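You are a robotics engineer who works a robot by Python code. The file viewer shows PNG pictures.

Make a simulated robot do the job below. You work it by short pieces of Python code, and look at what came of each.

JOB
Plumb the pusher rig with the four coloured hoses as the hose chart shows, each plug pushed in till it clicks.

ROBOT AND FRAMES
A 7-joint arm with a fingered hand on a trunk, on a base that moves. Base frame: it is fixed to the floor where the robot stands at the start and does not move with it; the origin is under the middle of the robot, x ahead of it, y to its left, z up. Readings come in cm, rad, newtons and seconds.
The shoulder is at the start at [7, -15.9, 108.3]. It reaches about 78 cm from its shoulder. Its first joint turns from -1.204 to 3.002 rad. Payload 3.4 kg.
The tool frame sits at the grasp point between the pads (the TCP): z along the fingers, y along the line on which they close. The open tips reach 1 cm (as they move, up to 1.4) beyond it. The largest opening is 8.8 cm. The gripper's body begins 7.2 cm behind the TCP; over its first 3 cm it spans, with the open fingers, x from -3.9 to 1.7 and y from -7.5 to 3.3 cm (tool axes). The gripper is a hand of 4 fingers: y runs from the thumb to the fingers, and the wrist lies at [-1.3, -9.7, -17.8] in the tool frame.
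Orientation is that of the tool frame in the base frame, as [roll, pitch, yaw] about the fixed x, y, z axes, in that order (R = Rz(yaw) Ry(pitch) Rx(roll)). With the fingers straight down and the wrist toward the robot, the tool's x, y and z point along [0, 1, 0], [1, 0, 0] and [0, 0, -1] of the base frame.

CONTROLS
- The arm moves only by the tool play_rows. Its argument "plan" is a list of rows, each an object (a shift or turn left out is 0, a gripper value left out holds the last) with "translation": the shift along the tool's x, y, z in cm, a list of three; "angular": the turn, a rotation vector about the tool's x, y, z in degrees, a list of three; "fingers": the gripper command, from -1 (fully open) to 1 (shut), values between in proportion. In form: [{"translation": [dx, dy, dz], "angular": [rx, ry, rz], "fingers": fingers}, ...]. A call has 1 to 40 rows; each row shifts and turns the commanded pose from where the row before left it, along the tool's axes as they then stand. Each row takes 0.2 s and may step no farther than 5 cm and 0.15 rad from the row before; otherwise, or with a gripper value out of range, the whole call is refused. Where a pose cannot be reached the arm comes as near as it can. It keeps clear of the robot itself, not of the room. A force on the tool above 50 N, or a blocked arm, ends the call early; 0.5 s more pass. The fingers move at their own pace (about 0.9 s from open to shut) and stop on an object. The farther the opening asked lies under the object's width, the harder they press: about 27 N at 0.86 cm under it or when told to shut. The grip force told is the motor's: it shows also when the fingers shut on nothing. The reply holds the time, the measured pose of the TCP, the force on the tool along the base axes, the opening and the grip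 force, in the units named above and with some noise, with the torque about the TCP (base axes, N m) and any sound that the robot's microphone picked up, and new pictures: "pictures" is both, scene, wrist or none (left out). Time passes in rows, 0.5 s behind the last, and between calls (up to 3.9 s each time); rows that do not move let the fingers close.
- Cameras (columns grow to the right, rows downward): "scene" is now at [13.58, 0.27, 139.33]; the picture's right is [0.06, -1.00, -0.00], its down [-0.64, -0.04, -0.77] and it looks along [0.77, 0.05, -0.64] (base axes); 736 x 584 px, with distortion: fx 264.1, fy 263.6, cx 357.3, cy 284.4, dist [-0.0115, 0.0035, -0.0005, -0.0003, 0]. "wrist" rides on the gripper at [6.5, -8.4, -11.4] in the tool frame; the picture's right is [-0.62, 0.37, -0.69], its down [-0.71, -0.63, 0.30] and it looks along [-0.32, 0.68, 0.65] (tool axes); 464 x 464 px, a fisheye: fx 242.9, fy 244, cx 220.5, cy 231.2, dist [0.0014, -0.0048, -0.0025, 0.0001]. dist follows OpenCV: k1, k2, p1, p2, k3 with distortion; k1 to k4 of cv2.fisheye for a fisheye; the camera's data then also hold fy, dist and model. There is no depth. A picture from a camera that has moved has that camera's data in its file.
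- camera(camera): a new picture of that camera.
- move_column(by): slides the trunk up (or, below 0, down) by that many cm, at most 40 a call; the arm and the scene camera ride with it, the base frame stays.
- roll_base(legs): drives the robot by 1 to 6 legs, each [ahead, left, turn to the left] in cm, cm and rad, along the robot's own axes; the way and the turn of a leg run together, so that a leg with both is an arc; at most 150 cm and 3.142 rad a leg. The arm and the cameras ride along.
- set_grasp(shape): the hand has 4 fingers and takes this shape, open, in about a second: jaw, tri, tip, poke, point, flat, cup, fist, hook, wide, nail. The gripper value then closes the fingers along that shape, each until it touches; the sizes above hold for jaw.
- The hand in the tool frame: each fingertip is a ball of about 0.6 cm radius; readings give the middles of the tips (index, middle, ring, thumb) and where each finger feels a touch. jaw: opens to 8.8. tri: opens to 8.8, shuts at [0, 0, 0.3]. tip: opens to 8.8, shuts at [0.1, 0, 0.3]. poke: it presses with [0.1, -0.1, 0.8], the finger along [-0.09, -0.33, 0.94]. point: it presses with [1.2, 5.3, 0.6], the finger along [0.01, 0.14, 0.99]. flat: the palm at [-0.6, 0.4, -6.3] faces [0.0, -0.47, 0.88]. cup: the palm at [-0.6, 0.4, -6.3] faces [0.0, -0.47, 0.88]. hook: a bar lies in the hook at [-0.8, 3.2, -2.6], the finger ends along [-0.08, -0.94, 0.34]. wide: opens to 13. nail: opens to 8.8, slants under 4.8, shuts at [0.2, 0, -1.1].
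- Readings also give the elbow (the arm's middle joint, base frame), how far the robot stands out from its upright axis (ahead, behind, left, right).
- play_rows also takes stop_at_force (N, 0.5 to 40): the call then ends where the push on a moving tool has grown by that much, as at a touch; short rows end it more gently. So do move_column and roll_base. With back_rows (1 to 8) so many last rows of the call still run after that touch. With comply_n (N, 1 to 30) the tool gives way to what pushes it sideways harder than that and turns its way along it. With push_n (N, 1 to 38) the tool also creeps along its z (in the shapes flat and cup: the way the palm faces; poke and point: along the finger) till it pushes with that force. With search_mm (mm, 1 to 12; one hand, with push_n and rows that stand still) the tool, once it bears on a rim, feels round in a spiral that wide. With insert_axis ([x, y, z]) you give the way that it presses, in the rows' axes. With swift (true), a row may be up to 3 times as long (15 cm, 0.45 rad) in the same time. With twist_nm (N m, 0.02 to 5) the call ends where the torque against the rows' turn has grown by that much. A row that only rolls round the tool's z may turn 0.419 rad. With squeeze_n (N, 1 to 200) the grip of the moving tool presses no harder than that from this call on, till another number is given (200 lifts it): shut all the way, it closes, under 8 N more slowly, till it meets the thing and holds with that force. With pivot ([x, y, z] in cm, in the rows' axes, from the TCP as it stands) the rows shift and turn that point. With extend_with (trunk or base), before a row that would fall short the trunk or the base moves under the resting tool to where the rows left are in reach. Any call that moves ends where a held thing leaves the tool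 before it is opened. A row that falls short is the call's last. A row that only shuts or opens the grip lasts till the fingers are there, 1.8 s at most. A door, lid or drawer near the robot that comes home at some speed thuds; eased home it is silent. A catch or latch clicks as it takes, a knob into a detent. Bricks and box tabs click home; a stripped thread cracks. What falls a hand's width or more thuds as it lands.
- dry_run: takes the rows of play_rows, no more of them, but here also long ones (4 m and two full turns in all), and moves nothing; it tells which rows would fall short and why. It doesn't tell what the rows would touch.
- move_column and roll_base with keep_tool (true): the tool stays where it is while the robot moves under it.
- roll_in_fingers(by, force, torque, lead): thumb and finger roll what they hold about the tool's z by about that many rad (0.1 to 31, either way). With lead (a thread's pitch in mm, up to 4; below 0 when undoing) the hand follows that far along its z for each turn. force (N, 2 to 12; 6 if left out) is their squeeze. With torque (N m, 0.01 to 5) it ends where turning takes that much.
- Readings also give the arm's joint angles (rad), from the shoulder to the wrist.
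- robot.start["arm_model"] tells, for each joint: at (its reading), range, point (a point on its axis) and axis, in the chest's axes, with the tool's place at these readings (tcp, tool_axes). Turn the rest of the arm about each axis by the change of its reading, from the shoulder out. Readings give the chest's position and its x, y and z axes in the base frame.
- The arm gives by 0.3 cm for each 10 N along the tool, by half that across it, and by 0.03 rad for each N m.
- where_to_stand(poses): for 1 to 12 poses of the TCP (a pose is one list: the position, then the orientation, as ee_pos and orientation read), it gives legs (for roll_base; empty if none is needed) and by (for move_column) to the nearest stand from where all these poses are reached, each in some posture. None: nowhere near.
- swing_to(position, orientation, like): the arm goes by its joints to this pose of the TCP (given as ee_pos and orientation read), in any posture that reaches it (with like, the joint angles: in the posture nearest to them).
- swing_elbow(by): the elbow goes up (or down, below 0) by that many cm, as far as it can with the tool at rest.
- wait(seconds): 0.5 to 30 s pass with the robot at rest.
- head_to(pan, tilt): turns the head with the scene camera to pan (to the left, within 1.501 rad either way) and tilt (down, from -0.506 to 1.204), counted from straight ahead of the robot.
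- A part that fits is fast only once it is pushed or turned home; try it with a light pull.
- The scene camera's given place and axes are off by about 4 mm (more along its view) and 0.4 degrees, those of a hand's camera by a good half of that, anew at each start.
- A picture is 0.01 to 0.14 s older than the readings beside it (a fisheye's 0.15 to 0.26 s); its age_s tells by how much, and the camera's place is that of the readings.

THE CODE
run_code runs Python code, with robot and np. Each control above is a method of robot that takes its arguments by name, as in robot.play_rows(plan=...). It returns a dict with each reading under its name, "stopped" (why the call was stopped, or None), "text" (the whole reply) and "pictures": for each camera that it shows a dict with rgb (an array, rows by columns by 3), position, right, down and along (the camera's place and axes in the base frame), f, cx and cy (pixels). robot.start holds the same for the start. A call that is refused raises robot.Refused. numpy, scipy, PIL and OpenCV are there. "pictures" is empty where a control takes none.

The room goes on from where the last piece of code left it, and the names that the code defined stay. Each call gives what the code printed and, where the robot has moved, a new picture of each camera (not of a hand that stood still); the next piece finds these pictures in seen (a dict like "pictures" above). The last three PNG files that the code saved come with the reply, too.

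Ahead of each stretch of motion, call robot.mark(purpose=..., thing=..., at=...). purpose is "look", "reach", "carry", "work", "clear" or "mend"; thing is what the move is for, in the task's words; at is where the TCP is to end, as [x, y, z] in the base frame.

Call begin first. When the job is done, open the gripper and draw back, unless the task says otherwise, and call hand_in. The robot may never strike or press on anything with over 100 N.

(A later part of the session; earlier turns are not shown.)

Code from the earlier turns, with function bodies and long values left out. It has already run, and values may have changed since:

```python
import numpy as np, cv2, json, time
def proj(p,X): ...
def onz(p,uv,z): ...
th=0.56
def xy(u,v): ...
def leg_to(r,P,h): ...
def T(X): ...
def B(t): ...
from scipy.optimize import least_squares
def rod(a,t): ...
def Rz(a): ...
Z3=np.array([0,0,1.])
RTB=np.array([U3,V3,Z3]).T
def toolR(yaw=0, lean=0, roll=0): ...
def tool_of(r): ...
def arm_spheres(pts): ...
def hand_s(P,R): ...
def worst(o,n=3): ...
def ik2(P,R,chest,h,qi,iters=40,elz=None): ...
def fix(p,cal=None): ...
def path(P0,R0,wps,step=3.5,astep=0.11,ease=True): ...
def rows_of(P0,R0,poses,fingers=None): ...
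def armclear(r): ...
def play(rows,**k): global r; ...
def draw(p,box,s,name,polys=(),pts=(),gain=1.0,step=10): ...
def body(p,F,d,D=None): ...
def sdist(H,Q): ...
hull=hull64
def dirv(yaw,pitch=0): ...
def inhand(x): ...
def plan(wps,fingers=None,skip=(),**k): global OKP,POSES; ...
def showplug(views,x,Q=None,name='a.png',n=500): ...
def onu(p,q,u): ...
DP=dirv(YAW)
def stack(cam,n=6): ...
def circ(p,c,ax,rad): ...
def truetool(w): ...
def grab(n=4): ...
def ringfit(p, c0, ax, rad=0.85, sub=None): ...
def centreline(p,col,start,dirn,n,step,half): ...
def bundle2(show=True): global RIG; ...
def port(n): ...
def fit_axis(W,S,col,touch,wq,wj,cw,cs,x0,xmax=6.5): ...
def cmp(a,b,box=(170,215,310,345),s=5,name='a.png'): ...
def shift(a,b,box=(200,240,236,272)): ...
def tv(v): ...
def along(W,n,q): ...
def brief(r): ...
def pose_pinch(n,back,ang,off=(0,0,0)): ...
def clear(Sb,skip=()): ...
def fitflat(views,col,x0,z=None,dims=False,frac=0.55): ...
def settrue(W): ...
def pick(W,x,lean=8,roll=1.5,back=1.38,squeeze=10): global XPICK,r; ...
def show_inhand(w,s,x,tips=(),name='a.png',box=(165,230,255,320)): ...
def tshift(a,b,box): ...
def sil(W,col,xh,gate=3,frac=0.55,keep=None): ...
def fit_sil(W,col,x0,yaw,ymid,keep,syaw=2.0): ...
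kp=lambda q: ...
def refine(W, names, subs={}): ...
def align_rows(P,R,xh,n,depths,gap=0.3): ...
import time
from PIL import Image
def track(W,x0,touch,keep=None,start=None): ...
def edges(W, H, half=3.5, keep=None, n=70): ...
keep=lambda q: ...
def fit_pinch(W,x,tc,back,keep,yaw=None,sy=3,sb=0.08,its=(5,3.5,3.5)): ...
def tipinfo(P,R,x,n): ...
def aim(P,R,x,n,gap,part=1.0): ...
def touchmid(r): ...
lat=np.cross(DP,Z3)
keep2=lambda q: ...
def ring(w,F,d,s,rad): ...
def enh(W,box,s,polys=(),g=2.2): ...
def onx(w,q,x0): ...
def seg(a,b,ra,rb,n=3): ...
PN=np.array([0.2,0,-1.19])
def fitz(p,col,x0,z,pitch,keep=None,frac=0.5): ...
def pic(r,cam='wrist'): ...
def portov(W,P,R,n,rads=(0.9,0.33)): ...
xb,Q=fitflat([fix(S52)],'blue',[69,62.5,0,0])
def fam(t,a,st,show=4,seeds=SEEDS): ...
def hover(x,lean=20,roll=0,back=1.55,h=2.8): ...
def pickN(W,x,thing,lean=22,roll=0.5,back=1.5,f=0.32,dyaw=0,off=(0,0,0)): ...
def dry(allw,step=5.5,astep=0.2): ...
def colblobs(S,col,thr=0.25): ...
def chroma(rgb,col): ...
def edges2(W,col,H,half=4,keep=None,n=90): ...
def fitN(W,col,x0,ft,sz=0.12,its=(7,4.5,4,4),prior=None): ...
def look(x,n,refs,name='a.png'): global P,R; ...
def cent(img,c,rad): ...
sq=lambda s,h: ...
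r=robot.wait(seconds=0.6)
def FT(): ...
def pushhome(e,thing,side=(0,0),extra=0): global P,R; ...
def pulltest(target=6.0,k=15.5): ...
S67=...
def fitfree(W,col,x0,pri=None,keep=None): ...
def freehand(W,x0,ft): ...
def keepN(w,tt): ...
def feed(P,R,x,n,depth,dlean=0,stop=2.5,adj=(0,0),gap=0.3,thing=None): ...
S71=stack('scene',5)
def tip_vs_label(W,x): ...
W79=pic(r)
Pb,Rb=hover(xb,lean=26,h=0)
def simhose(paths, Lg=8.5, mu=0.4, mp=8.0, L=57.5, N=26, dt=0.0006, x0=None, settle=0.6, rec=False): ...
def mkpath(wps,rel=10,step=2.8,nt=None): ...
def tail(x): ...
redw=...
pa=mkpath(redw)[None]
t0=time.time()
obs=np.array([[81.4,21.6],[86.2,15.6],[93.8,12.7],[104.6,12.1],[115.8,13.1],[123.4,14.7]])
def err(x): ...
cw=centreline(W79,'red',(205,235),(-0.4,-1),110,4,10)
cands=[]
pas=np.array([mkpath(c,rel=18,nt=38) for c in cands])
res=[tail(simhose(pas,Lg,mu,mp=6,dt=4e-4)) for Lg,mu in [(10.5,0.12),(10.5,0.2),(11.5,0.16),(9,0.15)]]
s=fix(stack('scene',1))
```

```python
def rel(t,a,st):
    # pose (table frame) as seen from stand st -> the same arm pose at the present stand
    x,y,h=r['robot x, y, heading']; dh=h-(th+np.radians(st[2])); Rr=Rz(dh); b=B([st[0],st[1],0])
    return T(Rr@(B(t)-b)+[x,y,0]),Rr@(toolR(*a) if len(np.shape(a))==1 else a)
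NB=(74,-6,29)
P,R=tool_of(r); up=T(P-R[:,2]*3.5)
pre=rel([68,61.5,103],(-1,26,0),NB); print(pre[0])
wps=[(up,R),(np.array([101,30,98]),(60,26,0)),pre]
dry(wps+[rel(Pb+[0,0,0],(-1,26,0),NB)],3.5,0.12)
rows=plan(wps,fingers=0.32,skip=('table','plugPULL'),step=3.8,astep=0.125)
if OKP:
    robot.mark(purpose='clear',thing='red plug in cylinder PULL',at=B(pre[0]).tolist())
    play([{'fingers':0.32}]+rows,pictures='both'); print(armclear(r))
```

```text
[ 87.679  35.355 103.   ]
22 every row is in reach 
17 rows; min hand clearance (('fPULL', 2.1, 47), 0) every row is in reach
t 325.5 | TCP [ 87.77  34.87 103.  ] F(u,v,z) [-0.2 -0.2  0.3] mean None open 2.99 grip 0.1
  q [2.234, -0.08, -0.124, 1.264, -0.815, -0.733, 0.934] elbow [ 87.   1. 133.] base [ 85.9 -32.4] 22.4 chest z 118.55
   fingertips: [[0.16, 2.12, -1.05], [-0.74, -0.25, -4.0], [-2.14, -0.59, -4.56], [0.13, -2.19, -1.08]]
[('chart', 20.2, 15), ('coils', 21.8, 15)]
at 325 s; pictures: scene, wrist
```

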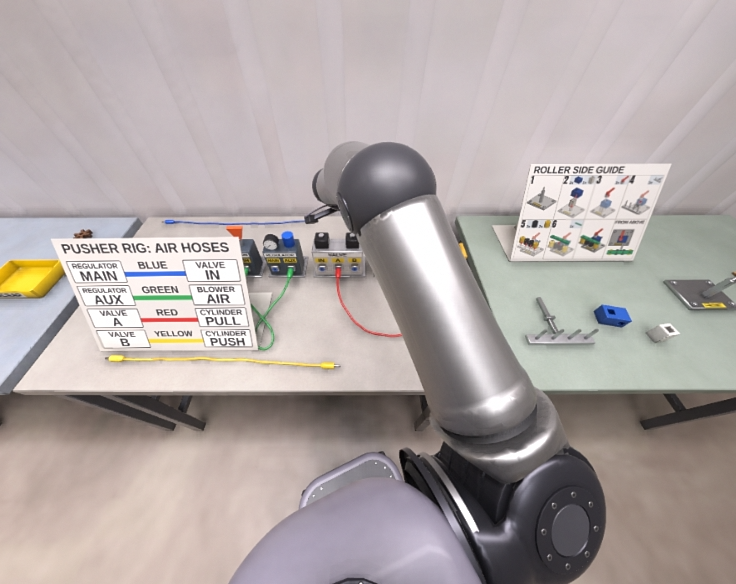

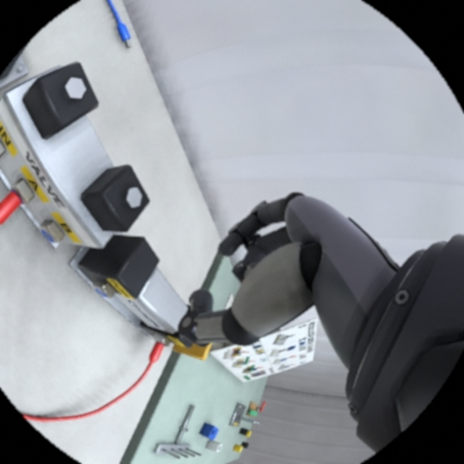

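```python
COL='blue'
Ph,Rg=hover(xb,lean=26,h=3.2)
robot.mark(purpose='reach',thing='blue hose plug',at=B(Ph).tolist())
r=robot.roll_base(legs=[leg_to(r,xy(NB[0],NB[1]),th+np.radians(NB[2]))]); brief(r)
def simarm(poses):
    # follow the poses with my own least-motion IK, to foresee the forearm's room
    q=np.array(r['joint angles']); ch=np.array(r['chest position']); h=r['robot x, y, heading'][2]; o=[]
    for p,Rr in poses:
        q,ok,pts=ik2(p,Rr,ch,h,q,30); o.append(worst(clear(arm_spheres(pts)),1)[0])
    return min(o,key=lambda c:c[1]),q.round(2)
rows=plan([(Ph+[0,-0.3,5],Rg),(Ph,Rg)],skip=('table',),step=3.0); sa=simarm(POSES+[(B(Ph)-3.3*Z3,Rg)]); print(sa)
if OKP and sa[0][1]>2.5 and r['stopped'] is None:
    play(rows,pictures='wrist',stop_at_force=None) if False else play(rows,pictures='wrist')
    print(armclear(r))
    W80,S80=grab(3)
    xb2,q,b=fitz(fix(W80),'blue',xb,82.82,0); print(xb2,b)
    showplug([fix(W80),fix(S80)],xb2,[q,()],n=600)
```

```text
t 327.6 | TCP [ 68.36  60.97 103.16] F(u,v,z) [0.3 0.4 0.1] mean None open 2.99 grip 0.2
  q [2.239, -0.084, -0.126, 1.274, -0.817, -0.728, 0.939] elbow [ 71.  28. 134.] base [74.2 -6. ] 28.8 chest z 118.55
   fingertips: [[0.16, 2.12, -1.05], [-0.74, -0.25, -4.0], [-2.14, -0.59, -4.56], [0.13, -2.19, -1.08]]
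8 rows; min hand clearance (('wall', 3.0, 50), 7) every row is in reach
(('regtop', 5.0, 13), array([ 1.58, -0.07, -0.22,  0.77, -0.86, -0.65,  1.14]))
t 329.6 | TCP [67.67 63.02 84.88] F(u,v,z) [0.3 0.5 0.9] mean None open 2.99 grip 0.0
  q [1.691, -0.098, -0.239, 0.888, -0.815, -0.634, 1.108] elbow [ 69.  32. 119.] base [74.2 -5.9] 28.8 chest z 118.62
   fingertips: [[0.16, 2.12, -1.05], [-0.74, -0.25, -4.0], [-2.14, -0.59, -4.56], [0.13, -2.19, -1.08]]
[('regtop', 7.5, 13), ('reg', 10.6, 14)]
[68.372 62.664 82.82  -0.484  0.   ] -0.09131954946327751
at 330 s; pictures: scene, wrist, a.png
```

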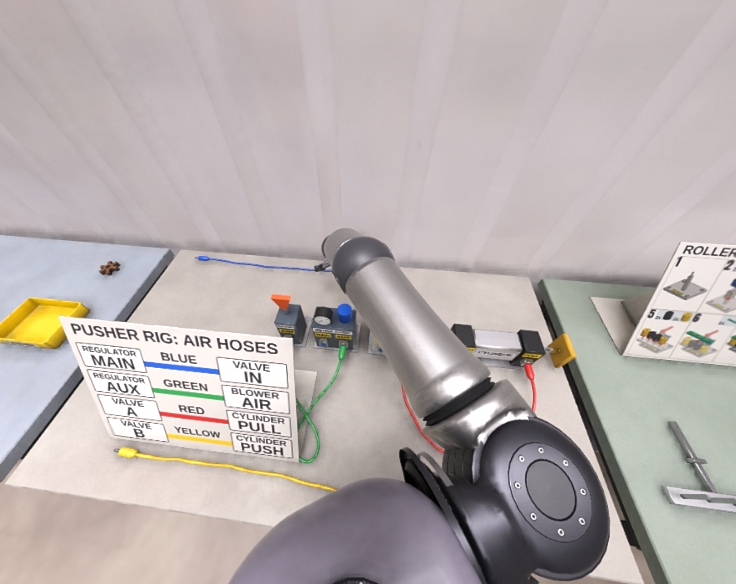

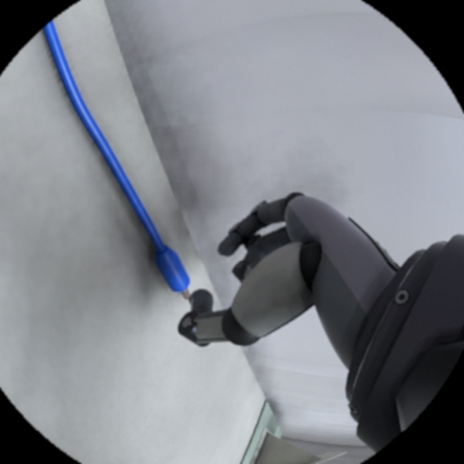

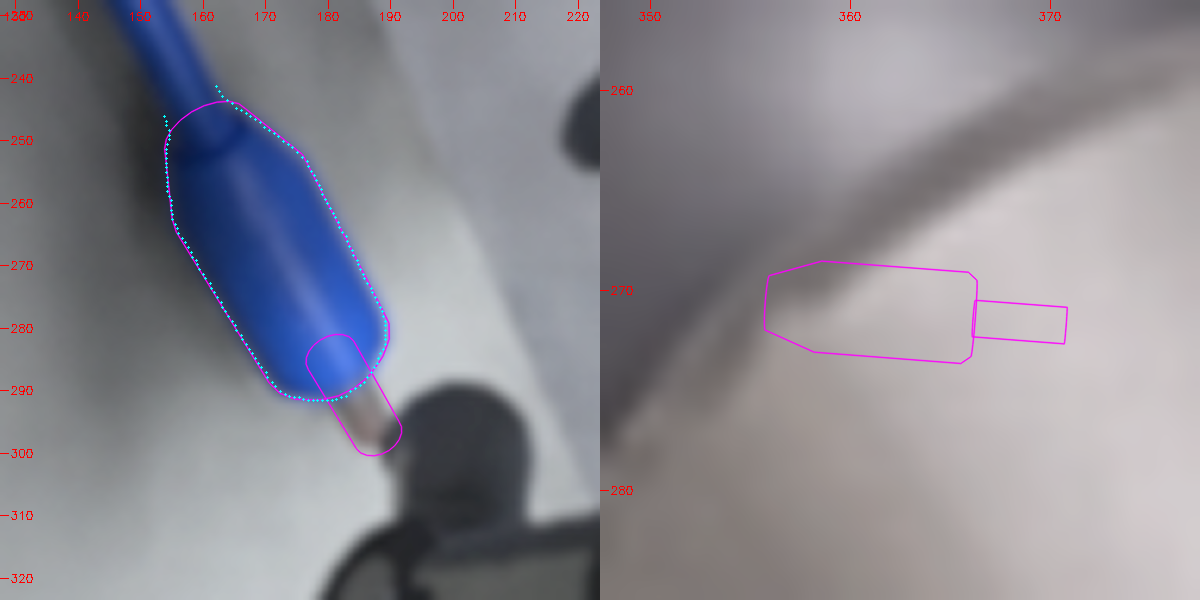

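```python
def pickN(W,x,thing,lean=28,roll=0.5,back=1.35,f=0.32,dyaw=0,off=(0,0,0),sq=14):
    P,R=W['tool']
    Rg=toolR(x[3]+dyaw,lean,roll); c=B(x[:3])-back*dirv(x[3],x[4])+RTB@np.array(off,float); c[2]=83.35
    P1=c-Rg@PN
    poses=path(P,R,[(P1+Z3*1.2,Rg),(P1,Rg)],step=0.7,astep=0.06,ease=False)+[(P1-Z3*0.14*k,Rg) for k in range(1,9)]
    rows=rows_of(P,R,poses,f); txt=robot.dry_run(plan=rows)['text'].split('fingertips')[0]
    print(len(rows),worst(clear(hand_s(P1-Z3*0.5,Rg),('table',)),2),txt)
    if not txt.startswith('every row'): return False
    robot.mark(purpose='reach',thing=thing,at=(P1-Z3*0.5).tolist())
    play(rows,stop_at_force=2.2); Pm,Rm=tool_of(r); zb=(Pm+Rm@PN)[2]; print('ball z %.2f'%zb)
    if zb>83.25 or r['stopped'] is None: print('unexpected height'); return False
    play([{'fingers':1.0},{},{}],squeeze_n=sq,push_n=3,pictures='wrist'); return True
if pickN(W80,xb2,'blue hose plug'):
    W81=stack('wrist',3); W81['tool']=truetool(W81)
    x81,im=fitN(W81,COL,np.array([-1.05,-0.15,-0.5,0,28.]),r['fingertips'])
    Image.fromarray(np.hstack([im,draw(W81,(180,232,255,322),8,None,gain=1.4)])).save('a.png'); print(armclear(r))
    MB=(79,-31,22); P0=T(tool_of(r)[0])
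    for l1,l2,l3,l4,l5 in [(60,85,100,80,55),(55,78,92,68,48),(48,68,85,56,40)]:
        w1=[(P0+[0.3,0,2.5],(0,32,0)),(np.array([73,59,101]),(20,l1,0)),(np.array([81,56,125]),(58,l2,0)),(np.array([84,57,150.5]),(92,l3,0))]
        w2=[([96,31,140],(88,l3-8,0)),([78,27,122],(88,l4,0)),([63.5,26.5,102],(89,l5,0)),([60,27.7,91],(89,32,0)),([59.7,32,85.8],(89,26,0))]
        dry(w1+[rel(t,a,MB) for t,a in w2],5,0.2)
    print(rel([96,32,150.5],(85,100,0),MB)[0])
```

```text
12 [('wall', 3.2, 50), ('regtop', 7.7, 0)] every row is in reach

t 332.5 | TCP [67.57 62.59 81.84] F(u,v,z) [0.5 0.  0.9] mean None open 2.94 grip 0.1
  q [1.581, -0.117, -0.274, 0.798, -0.826, -0.649, 1.143] elbow [ 69.  32. 116.] base [74.2 -5.9] 28.8 chest z 118.61
   fingertips: [[0.14, 2.16, -1.03], [-0.74, -0.25, -4.0], [-2.14, -0.59, -4.56], [0.13, -2.19, -1.08]]
   touch: [-, -, -, [0.54, -1.81, -0.53]]
   stopped in row 11: the force on the tool changed by as much as was asked; the commanded pose now lies on the row's line, as far along as the tool got
ball z 82.80
t 334.2 | TCP [67.63 62.55 81.73] F(u,v,z) [-1.3  0.2  3.8] mean [-0.1  0.6  2.7] open 1.12 grip 14.0
  q [1.58, -0.115, -0.278, 0.798, -0.826, -0.646, 1.147] elbow [ 69.  31. 116.] base [74.2 -5.9] 28.8 chest z 118.62
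   fingertips: [[0.31, 0.86, -1.11], [-0.62, -0.4, -4.37], [-2.1, -0.65, -5.04], [0.2, -1.29, -1.24]]
   touch: [[0.29, 0.56, -0.9], -, -, [0.27, -0.95, -1.2]]
x [-1.39 -0.24 -0.3  -2.21 28.96] tip [-2.71 -0.29  0.42] back 1.86 axis-mid [-0.02  0.04 -0.03] rms 0.26 49
[('regtop', 4.5, 13), ('reg', 7.7, 14)]
31 every row is in reach 
31 every row is in reach 
31 every row is in reach 
[ 83.605  58.627 150.5  ]
at 334 s; pictures: scene, wrist, a.png
```

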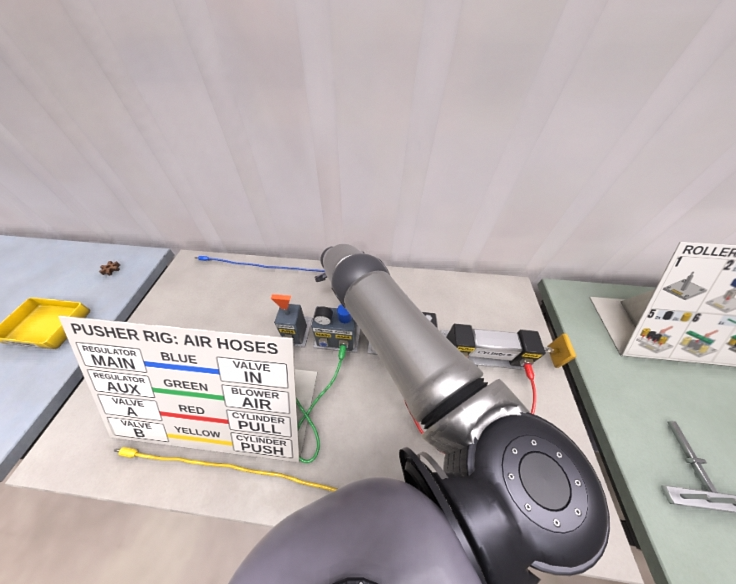

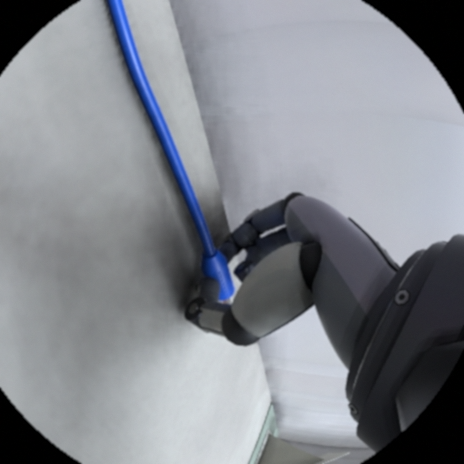

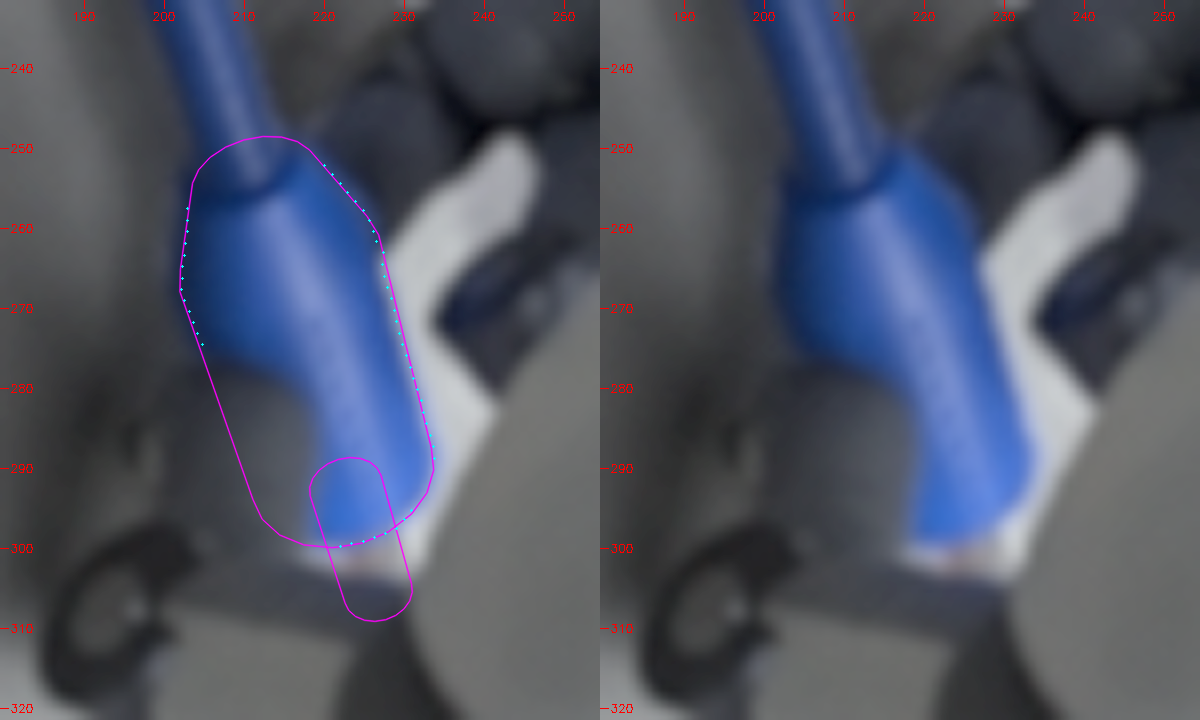

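```python
settrue(W81); P0=T(tool_of(r)[0])
def liftposes(slow,mid):
    Pq,Rq=tool_of(r)
    w1=[(P0+[0.4,0,2.5],(0,33,0)),(np.array([mid[0],59,101]),(20,60,0)),(np.array([mid[1],56.5,125]),(58,85,0)),(np.array([90,56,137]),(77,94,0)),(np.array([90,56,151]),(92,100,0))]
    fine=path(Pq,Rq,[(B(t),toolR(*a)) for t,a in w1],step=0.2,astep=0.0085,ease=False)
    out=[]; i=0.
    while i<len(fine)-1:
        z=fine[int(i)][0][2]; i+=np.interp(z,[82,85,118,131,141,146,151],[5,13,14,slow,slow,9,4]); out.append(fine[min(int(i),len(fine)-1)])
    return out
def topath(poses,relp=28,nt=None):
    _,d=inhand([0,0,0,0,relp]); a=np.array([np.r_[T(p+Rr@PN),RTB.T@(Rr@d)] for p,Rr in [tool_of(r)]+list(poses)])
    return np.vstack([a,np.repeat(a[-1:],nt-len(a),0)]) if nt else a
opts=[(14,(77,88)),(8,(77,88)),(6,(77,88)),(8,(82,92)),(6,(82,92)),(8,(73,83))]
LP=[liftposes(*o) for o in opts]; nt=max(len(l) for l in LP)+2
pas=np.array([topath(l,nt=nt) for l in LP]); x0=np.c_[np.linspace(66.7,10.3,26),np.linspace(62.6,64.5,26),np.full(26,82.4)]
for mu in (0.14,0.22):
    x,rec=simhose(pas,10.8,mu,mp=6,L=56.5,dt=4e-4,x0=x0,settle=2.0,rec=True)
    print([(len(LP[i]),np.ptp(rec[-10:,i,-1,:2],axis=0).round(1).tolist(),rec[-10:,i,-1,2].min().round(1)) for i in range(len(opts))])
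```

```text
[(31, [6.4, 0.4], np.float64(94.0)), (36, [5.1, 0.3], np.float64(94.0)), (39, [5.0, 0.4], np.float64(94.0)), (37, [5.9, 0.5], np.float64(94.0)), (40, [6.2, 0.6], np.float64(94.0)), (36, [4.9, 0.2], np.float64(94.0))]
[(31, [6.9, 0.7], np.float64(94.0)), (36, [5.7, 0.5], np.float64(94.0)), (39, [5.2, 0.6], np.float64(94.0)), (37, [6.0, 0.7], np.float64(94.0)), (40, [6.6, 0.8], np.float64(94.0)), (36, [5.8, 0.4], np.float64(94.0))]
at 334 s; pictures: none, as the robot has not moved
```

```python
ps=LP[5]; Pq,Rq=tool_of(r); rows=rows_of(Pq,Rq,ps); txt=robot.dry_run(plan=rows)['text']
cl=min((worst(clear(hand_s(p,Rr),('table',)),1)[0] for p,Rr in ps),key=lambda c:c[1]); sa=simarm(ps); print(len(rows),txt[:50],cl,sa)
if txt.startswith('every') and cl[1]>2 and sa[0][1]>2:
    robot.mark(purpose='carry',thing='blue hose, over the rig to regulator MAIN',at=ps[-1][0].tolist())
    play(rows,pictures='both'); W82=pic(r); x82,im=fitN(W82,COL,x81,r['fingertips']); Image.fromarray(im).save('a.png')
    print(rel(T(ps[-1][0]),(92,100,0),(74.2,-5.9,28.8))[0])
```

```text
36 every row is in reach
fingertips at the last pose, ('wall', 3.3, 50) (('regtop', 5.1, 13), array([ 3.29,  0.24, -0.74,  1.48, -4.84, -0.92,  2.97]))
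t 343.7 | TCP [ 90.09  55.66 150.73] F(u,v,z) [-0.7  0.1 -0.5] mean None open 0.96 grip 7.0
  q [2.621, 1.435, 1.522, 1.504, -1.374, -0.857, -1.73] elbow [107.  24. 124.] base [74.2 -5.9] 28.8 chest z 118.48
   fingertips: [[0.31, 0.86, -1.11], [-0.74, -0.12, -4.86], [-2.13, -0.33, -5.6], [0.23, -1.45, -1.24]]
   touch: [[0.28, 0.61, -0.98], -, -, [0.19, -1.01, -1.2]]
x [-1.31 -0.3  -0.7   0.32 17.97] tip [-2.74 -0.29 -0.24] back 1.65 axis-mid [-0.01 -0.01 -0.03] rms 0.23 49
[ 89.985  55.96  151.   ]
at 344 s; pictures: scene, wrist, a.png
```

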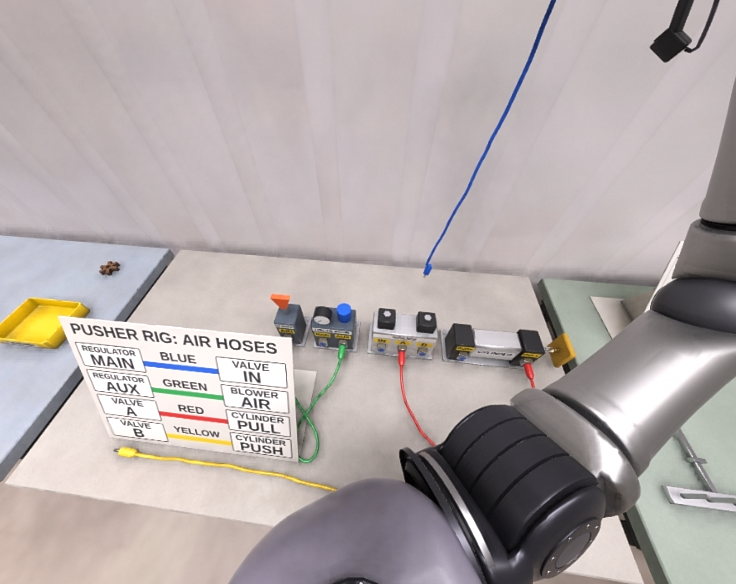

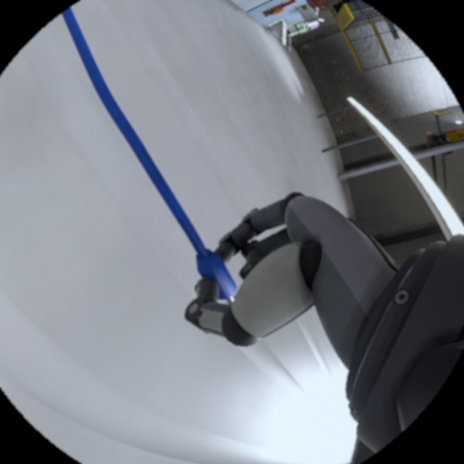

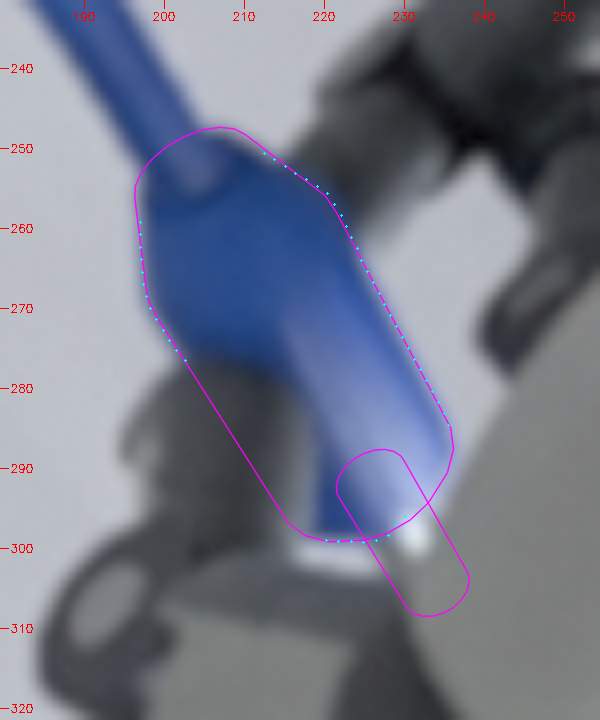

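```python
robot.mark(purpose='carry',thing='blue hose, over the rig to regulator MAIN',at=B([102,29.5,150.7]).tolist())
r=robot.roll_base(legs=[leg_to(r,xy(79,-30.5),th+np.radians(22))],stop_at_force=15); brief(r)
for l4,l5 in [(84,62),(80,55),(68,48)]:
    w2=[(np.array([98,31,140]),(88,94,0)),(np.array([79,27,122]),(88,l4,0)),(np.array([63.5,26.5,102]),(89,l5,0)),(np.array([60.2,28,91]),(89,33,0))]
    rows=plan(w2,skip=('table',),step=2.8,astep=0.11)
    if OKP: break
print([worst(clear(hand_s(p,Rr),('table',)),1)[0] for p,Rr in POSES[-12:]])
```

```text
t 350.2 | TCP [102.21  28.99 150.83] F(u,v,z) [-0.3  0.2 -0.7] mean None open 1.02 grip 6.4
  q [2.623, 1.435, 1.522, 1.504, -1.375, -0.859, -1.726] elbow [115.  -5. 124.] base [ 78.7 -30.1] 21.8 chest z 118.56
   fingertips: [[0.31, 0.86, -1.11], [-0.74, -0.12, -4.86], [-2.13, -0.33, -5.6], [0.24, -1.4, -1.07]]
   touch: [[0.27, 0.54, -1.09], -, -, [0.38, -0.96, -1.03]]
29 rows; min hand clearance (('chart', 0.4, 27), 25) every row is in reach
[('chart', 11.6, 50), ('chart', 9.0, 50), ('chart', 6.7, 50), ('chart', 4.7, 50), ('chart', 2.9, 50), ('chart', 1.6, 50), ('chart', 1.0, 49), ('chart', 0.5, 27), ('chart', 0.4, 27), ('chart', 1.5, 26), ('chart', 2.4, 25), ('chart', 2.9, 25)]
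at 351 s; pictures: scene, wrist
```

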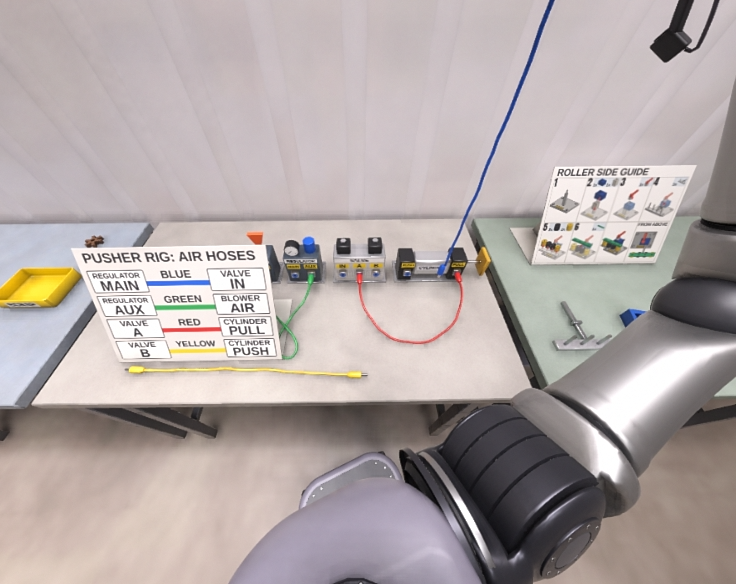

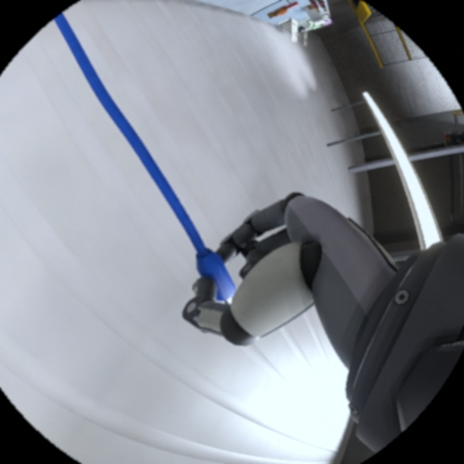

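```python
w2=[(np.array([97,30.5,140]),(88,94,0)),(np.array([81,27,122]),(88,84,0)),(np.array([68,27,103]),(89,60,0)),(np.array([61.5,28.6,91.5]),(89,32,0))]
rows=plan(w2,skip=('table',),step=2.8,astep=0.11)
cl=[worst(clear(hand_s(p,Rr),('table',)),1)[0] for p,Rr in POSES[-12:]]; print(cl)
if OKP and min(c[1] for c in cl)>2.2:
    robot.mark(purpose='carry',thing='blue hose plug to regulator MAIN',at=B(w2[-1][0]).tolist())
    play(rows+[{}],pictures='both'); print(armclear(r)); W83=pic(r); x83,im=fitN(W83,COL,x82,r['fingertips']); Image.fromarray(im).save('a.png')
    P,R=W83['tool']; tipinfo(P,R,x83,'MAIN'); draw(W83,(130,220,290,400),5,'b.png',portov(W83,P,R,'MAIN')+portov(W83,P,R,'AUX'),gain=1.3)
```

```text
28 rows; min hand clearance (('chart', 2.8, 27), 25) every row is in reach
[('chart', 15.1, 50), ('chart', 12.8, 50), ('chart', 10.7, 50), ('chart', 8.9, 50), ('chart', 7.3, 50), ('chart', 5.9, 50), ('chart', 4.9, 50), ('chart', 3.9, 27), ('chart', 2.9, 27), ('chart', 2.8, 27), ('chart', 3.5, 26), ('chart', 3.9, 25)]
t 360.8 | TCP [61.55 28.92 91.39] F(u,v,z) [-0.9 -0.1 -0.2] mean None open 1.06 grip 6.4
  q [1.714, 0.604, 0.991, 1.573, -2.171, -0.374, 0.127] elbow [ 95.  10. 121.] base [ 78.7 -30. ] 21.9 chest z 118.89
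   fingertips: [[0.31, 0.97, -1.03], [-0.74, -0.12, -4.86], [-2.13, -0.33, -5.6], [0.23, -1.3, -1.21]]
   touch: [[0.31, 0.57, -1.1], -, -, [0.17, -0.9, -1.18]]
[('chart', 9.2, 15), ('coils', 16.2, 15)]
x [-1.4  -0.24 -0.7  -1.02 12.84] tip [-2.86 -0.27 -0.37] back 1.72 axis-mid [ 0.01 -0.05  0.03] rms 0.24 48
tip: right 1.92, along -2.64, up 6.25 | yaw 88.1 pitch 19.1
at 361 s; pictures: scene, wrist, a.png, b.png
```

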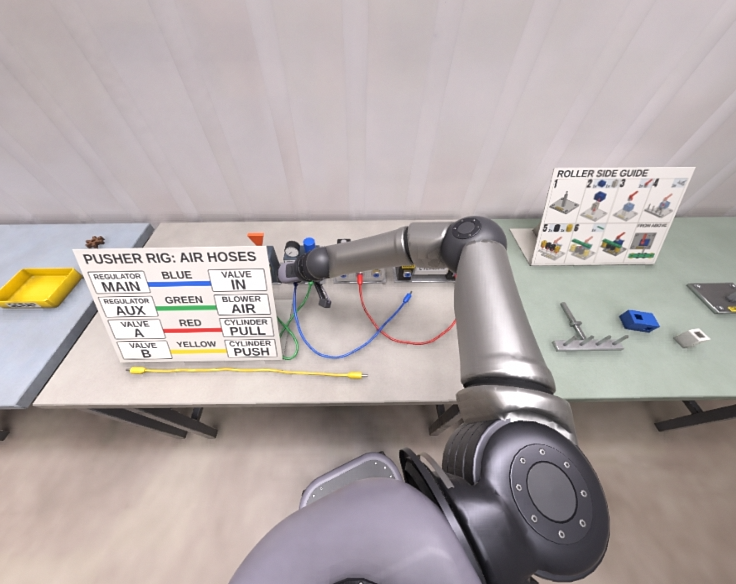

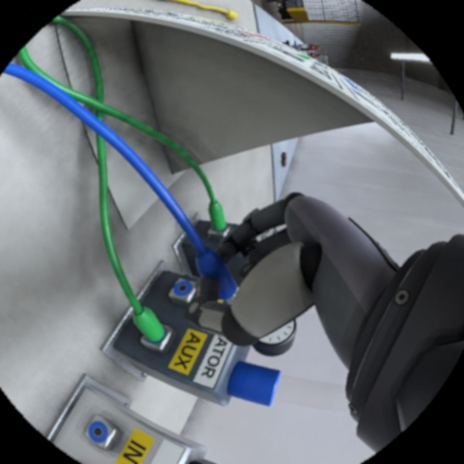

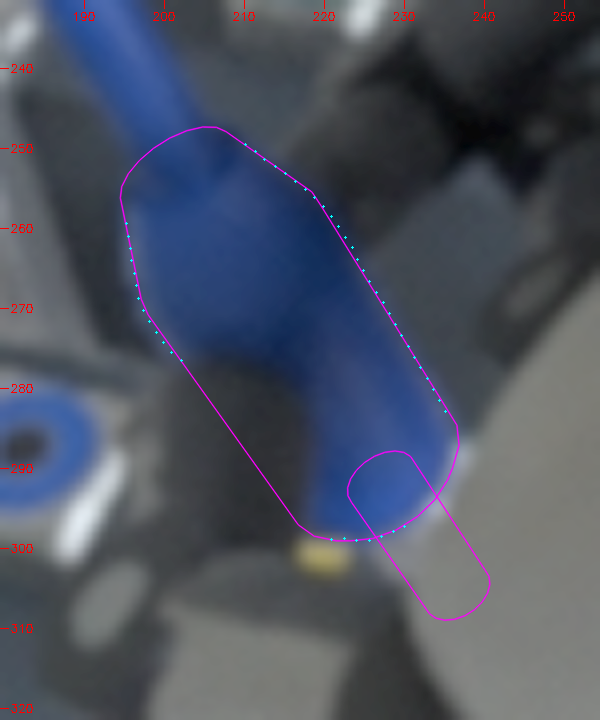

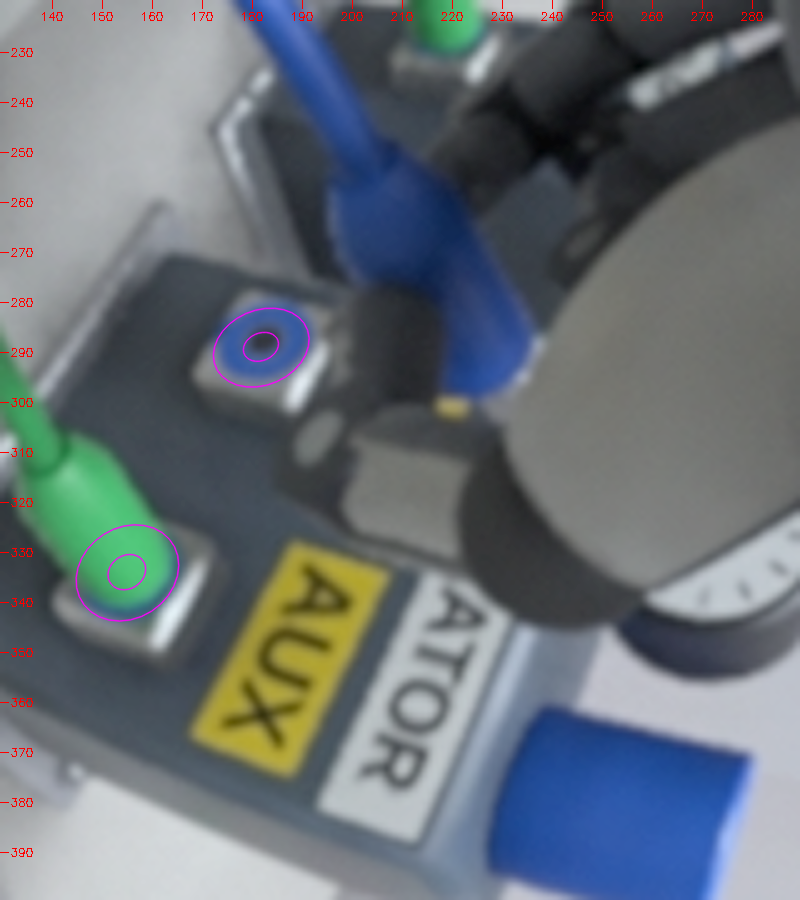

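```python
def rectpts(n,L,prot=1.45):
    c=B(port(n))+DP*prot; E=[(L[0],L[2]),(L[1],L[2]),(L[1],L[3]),(L[0],L[3])]; out=[]
    for a,b in zip(E,E[1:]+E[:1]):
        for t in np.linspace(0,1,6,endpoint=False): out.append(c+lat*(a[0]+(b[0]-a[0])*t)+Z3*(a[1]+(b[1]-a[1])*t))
    return np.array(out)
def handmask(q):
    # pixels covered by the thumb and the hand's body
    poly=np.array([[180,305],[195,272],[240,240],[290,190],[464,190],[464,464],[355,440],[345,370],[312,305],[255,342],[240,349],[198,332]],np.float32)
    return np.array([cv2.pointPolygonTest(poly,(float(a),float(b)),True)<-3 and 6<a<457 and 6<b<457 for a,b in q])
def label_learn(W,t,n,L0):
    p=fix(W); L=np.array(L0,float)
    for h in (6,3.5,3.5):
        q=edges2(W,'yellow',hull(p,rectpts(n,L)-t),h,handmask)
        L=least_squares(lambda L:sdist(hull(p,rectpts(n,L)-t),q),L,loss='cauchy',f_scale=0.4).x
    print('label',n,L.round(2),len(q)); return L
def reg(W,labels=(),collars=(),sp=0.12):
    p=fix(W); t=np.zeros(3); obs=[(n,ringfit(W,B(port(n)),DP,0.9)[0]) for n in collars]
    for h in (6,3.5):
        Q=[(n,L,edges2(W,'yellow',hull(p,rectpts(n,L)-t),h,handmask)) for n,L in labels]
        t=least_squares(lambda t:np.concatenate([sdist(hull(p,rectpts(n,L)-t),q)*0.5 for n,L,q in Q if len(q)]+[(proj(p,B(port(n))-t)-c)/0.35 for n,c in obs]+[t/sp]),t,loss='soft_l1').x
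    print('pose correction',(RTB.T@t).round(2),[len(q) for _,_,q in Q]); P,R=W['tool']; return P+t,R,t
P,R,t=reg(W83,(),['MAIN','IN'])
LAB={'AUX':label_learn(W83,t,'AUX',[-2,2,1.7,3.7])}
xe=x83.copy(); xe[4]-=3; xe[2]-=0.08
Pn,Rn=aim(P,R,xe,'MAIN',0.75,1.0); Rn=rod(lat,np.radians(3))@rod(DP,np.radians(-4))@Rn; F,d=inhand(xe); Pn=B(port('MAIN'))-0.85*DP-Rn@(F+1.5*d)
ps=path(P,R,[(Pn-DP*0.7+Z3*1.6,rod(lat,np.radians(8))@Rn),(Pn,Rn)],step=1.2,astep=0.07); rows=rows_of(P,R,ps,1.0)+[{}]
txt=robot.dry_run(plan=rows)['text']; print(txt[:30],worst(clear(hand_s(Pn+DP*1.3,Rn),('table',)),3))
if txt.startswith('every'):
    play(rows,squeeze_n=17,pictures='wrist'); W84=pic(r); x84,im=fitN(W84,COL,xe,r['fingertips'])
    P,R,t=reg(W84,LAB.items()); e=tipinfo(P,R,x84,'MAIN')
    Image.fromarray(im).save('a.png'); draw(W84,(150,220,330,430),5,'b.png',portov(W84,P,R,'MAIN')+[hull(fix(W84),rectpts('AUX',LAB['AUX'])-t)],gain=1.3)
```

```text
pose correction [ 0.1   0.06 -0.05] []
label AUX [-1.94  1.95  1.62  3.51] 76
every row is in reach
fingerti [('plugAUX', 0.7, 44), ('fMAIN', 0.8, 64), ('reg', 1.6, 39)]
t 363.3 | TCP [59.45 30.29 85.83] F(u,v,z) [1.4 0.8 1. ] mean None open 0.98 grip 7.8
  q [1.485, 0.396, 1.168, 1.028, -1.134, -0.576, -0.845] elbow [ 89.  10. 115.] base [ 78.7 -30. ] 21.9 chest z 118.89
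   fingertips: [[0.31, 0.97, -1.03], [-0.74, -0.12, -4.86], [-2.13, -0.33, -5.6], [0.14, -1.45, -1.13]]
   touch: [[0.31, 0.59, -1.11], -, -, [0.19, -0.94, -1.09]]
x [-1.41 -0.29 -0.68 -1.88 13.27] tip [-2.87 -0.34 -0.34] back 1.68 axis-mid [0.   0.   0.01] rms 0.27 50
pose correction [-0.12 -0.11 -0.01] [90]
tip: right -0.01, along -0.87, up -0.24 | yaw 88.0 pitch -0.0
at 363 s; pictures: scene, wrist, a.png, b.png
```

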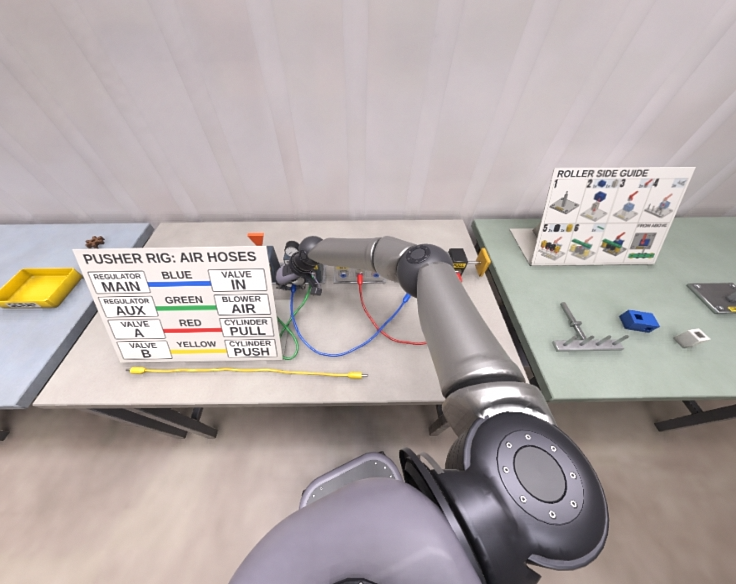

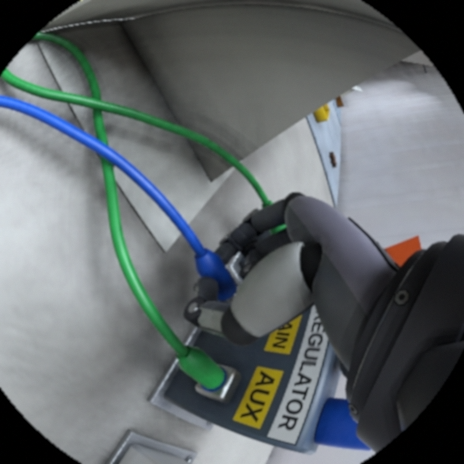

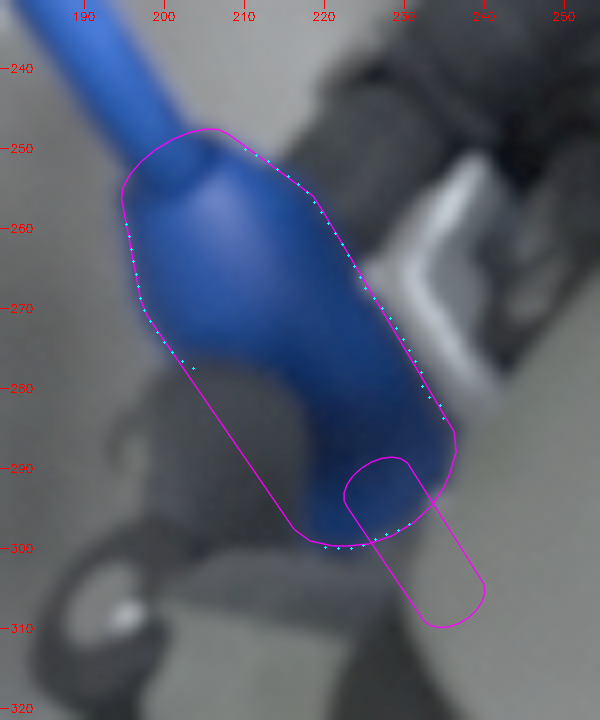

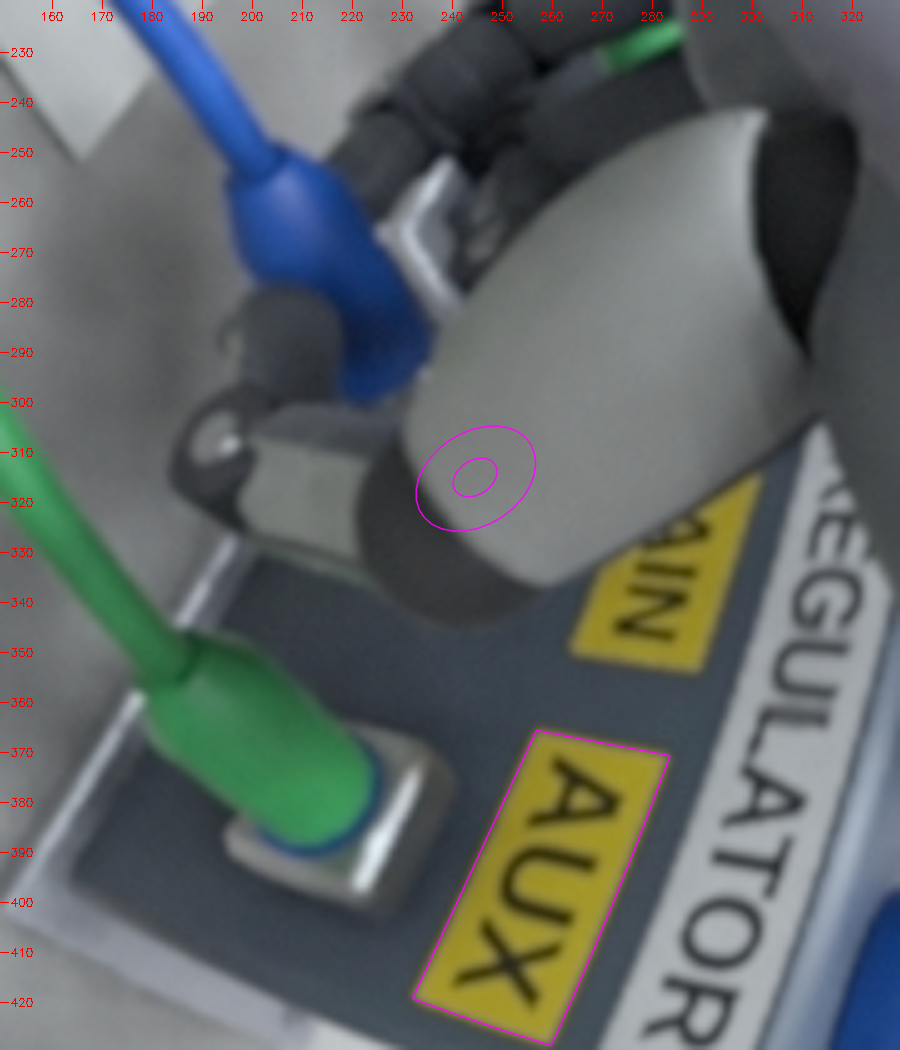

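```python
c,rad,q=ringfit(W84,B(port('AUX')),DP,0.9,lambda q:np.linalg.norm(q-proj(fix(W84),B(port('AUX'))-t),axis=1)>0)
p=fix(W84); print(c,rad,proj(p,B(port('AUX'))-t))
S84=stack('scene',3); s=fix(S84); F,d=inhand(x84)
cb=chroma(S84['rgb'],'blue'); pq=proj(s,B(port('IN'))); print('IN',(cent(cb,pq,4)-pq).round(2))
cc=proj(s,P+R@F).astype(int)
Image.fromarray(np.hstack([draw(W84,(185,350,245,410),12,None,portov(W84,P,R,'AUX')+[body(p,B(port('AUX'))-t+0.05*DP,DP)],gain=1.3),draw(S84,(cc[0]-18,cc[1]-12,cc[0]+18,cc[1]+24),20,None,[body(s,P+R@F,R@d),proj(s,B(port('MAIN'))-np.linspace(0,9,10)[:,None]*DP)],gain=1.3)])).save('a.png')
```

```text
[211.138 375.247] 0.9965943925116941 [213.64  377.537]
IN [-0.17 -0.36]
at 363 s; pictures: a.png
```

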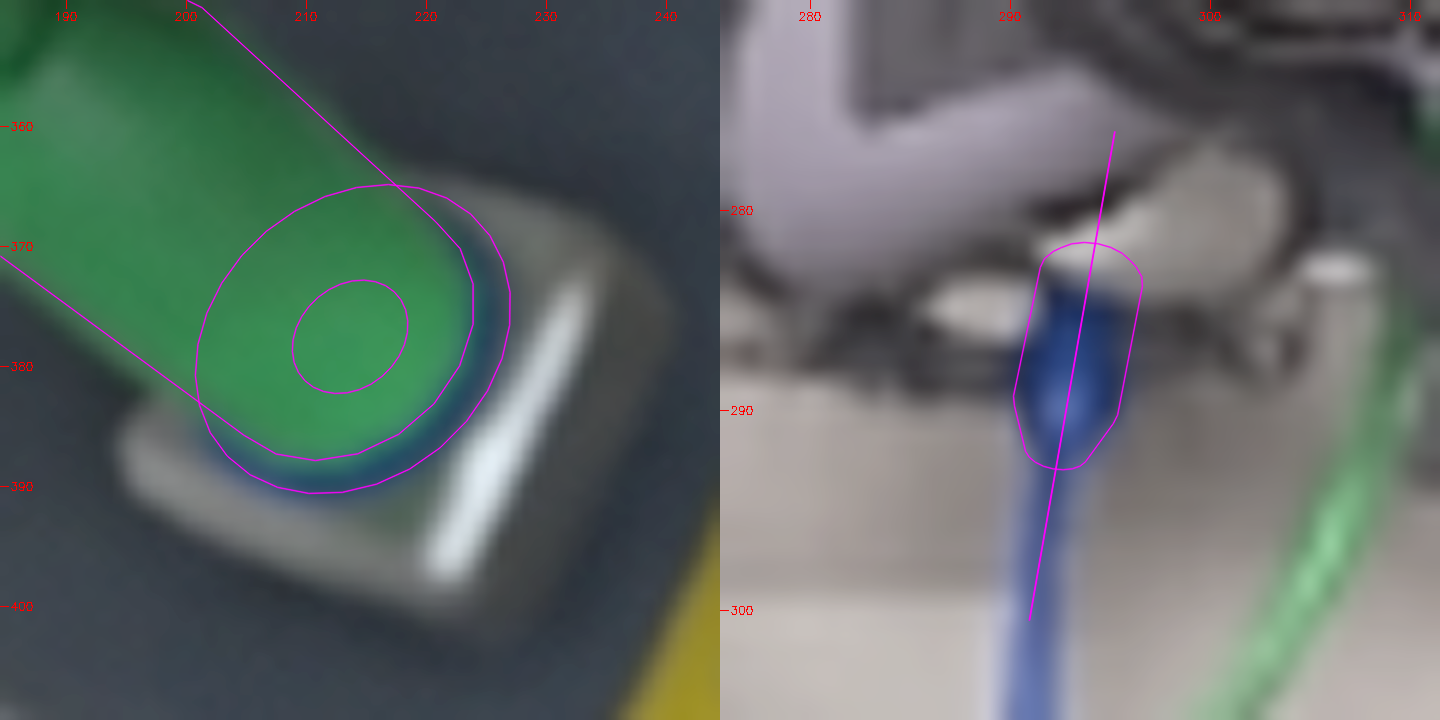

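```python
feed(P,R,x84,'MAIN',0.95,stop=4.0,adj=(0.02,-0.04),thing='blue plug into regulator MAIN')
def look2(x,n,labels,collars=()):
    global P,R
    W=pic(r); x2,im=fitN(W,COL,x,r['fingertips']); P,R,t=reg(W,labels,collars); e=tipinfo(P,R,x2,n)
    Image.fromarray(np.hstack([im,draw(W,(180,232,255,322),8,None,portov(W,P,R,n),gain=1.4)])).save('a.png'); return W,x2,e
W85,x85,e=look2(x84,'MAIN',LAB.items())
```

```text
[('fMAIN', 0.7, 64), ('plugAUX', 0.8, 45), ('reg', 1.3, 39)]
t 366.1 | TCP [59.61 31.71 86.04] F(u,v,z) [-0.2 -1.1 -0.4] mean [-0.6 -3.5  0. ] open 0.98 grip 14.9
  q [1.452, 0.356, 1.222, 0.899, -1.075, -0.641, -0.955] elbow [ 88.  10. 115.] base [ 78.7 -30. ] 21.9 chest z 118.89
   fingertips: [[0.32, 0.92, -1.11], [-0.74, -0.12, -4.86], [-2.13, -0.33, -5.6], [0.25, -1.29, -1.22]]
   touch: [[0.25, 0.63, -1.03], -, -, [0.17, -0.93, -1.2]]
   stopped in row 11: the force on the tool changed by as much as was asked; the commanded pose now lies on the row's line, as far along as the tool got
x [-1.44 -0.41 -0.82 -6.45  9.38] tip [-2.91 -0.57 -0.57] back 1.77 axis-mid [ 0.01 -0.03  0.06] rms 0.23 48
pose correction [ 0.04 -0.08  0.03] [90]
tip: right 0.17, along 0.75, up 0.23 | yaw 83.8 pitch 3.8
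at 366 s; pictures: scene, wrist, a.png
```

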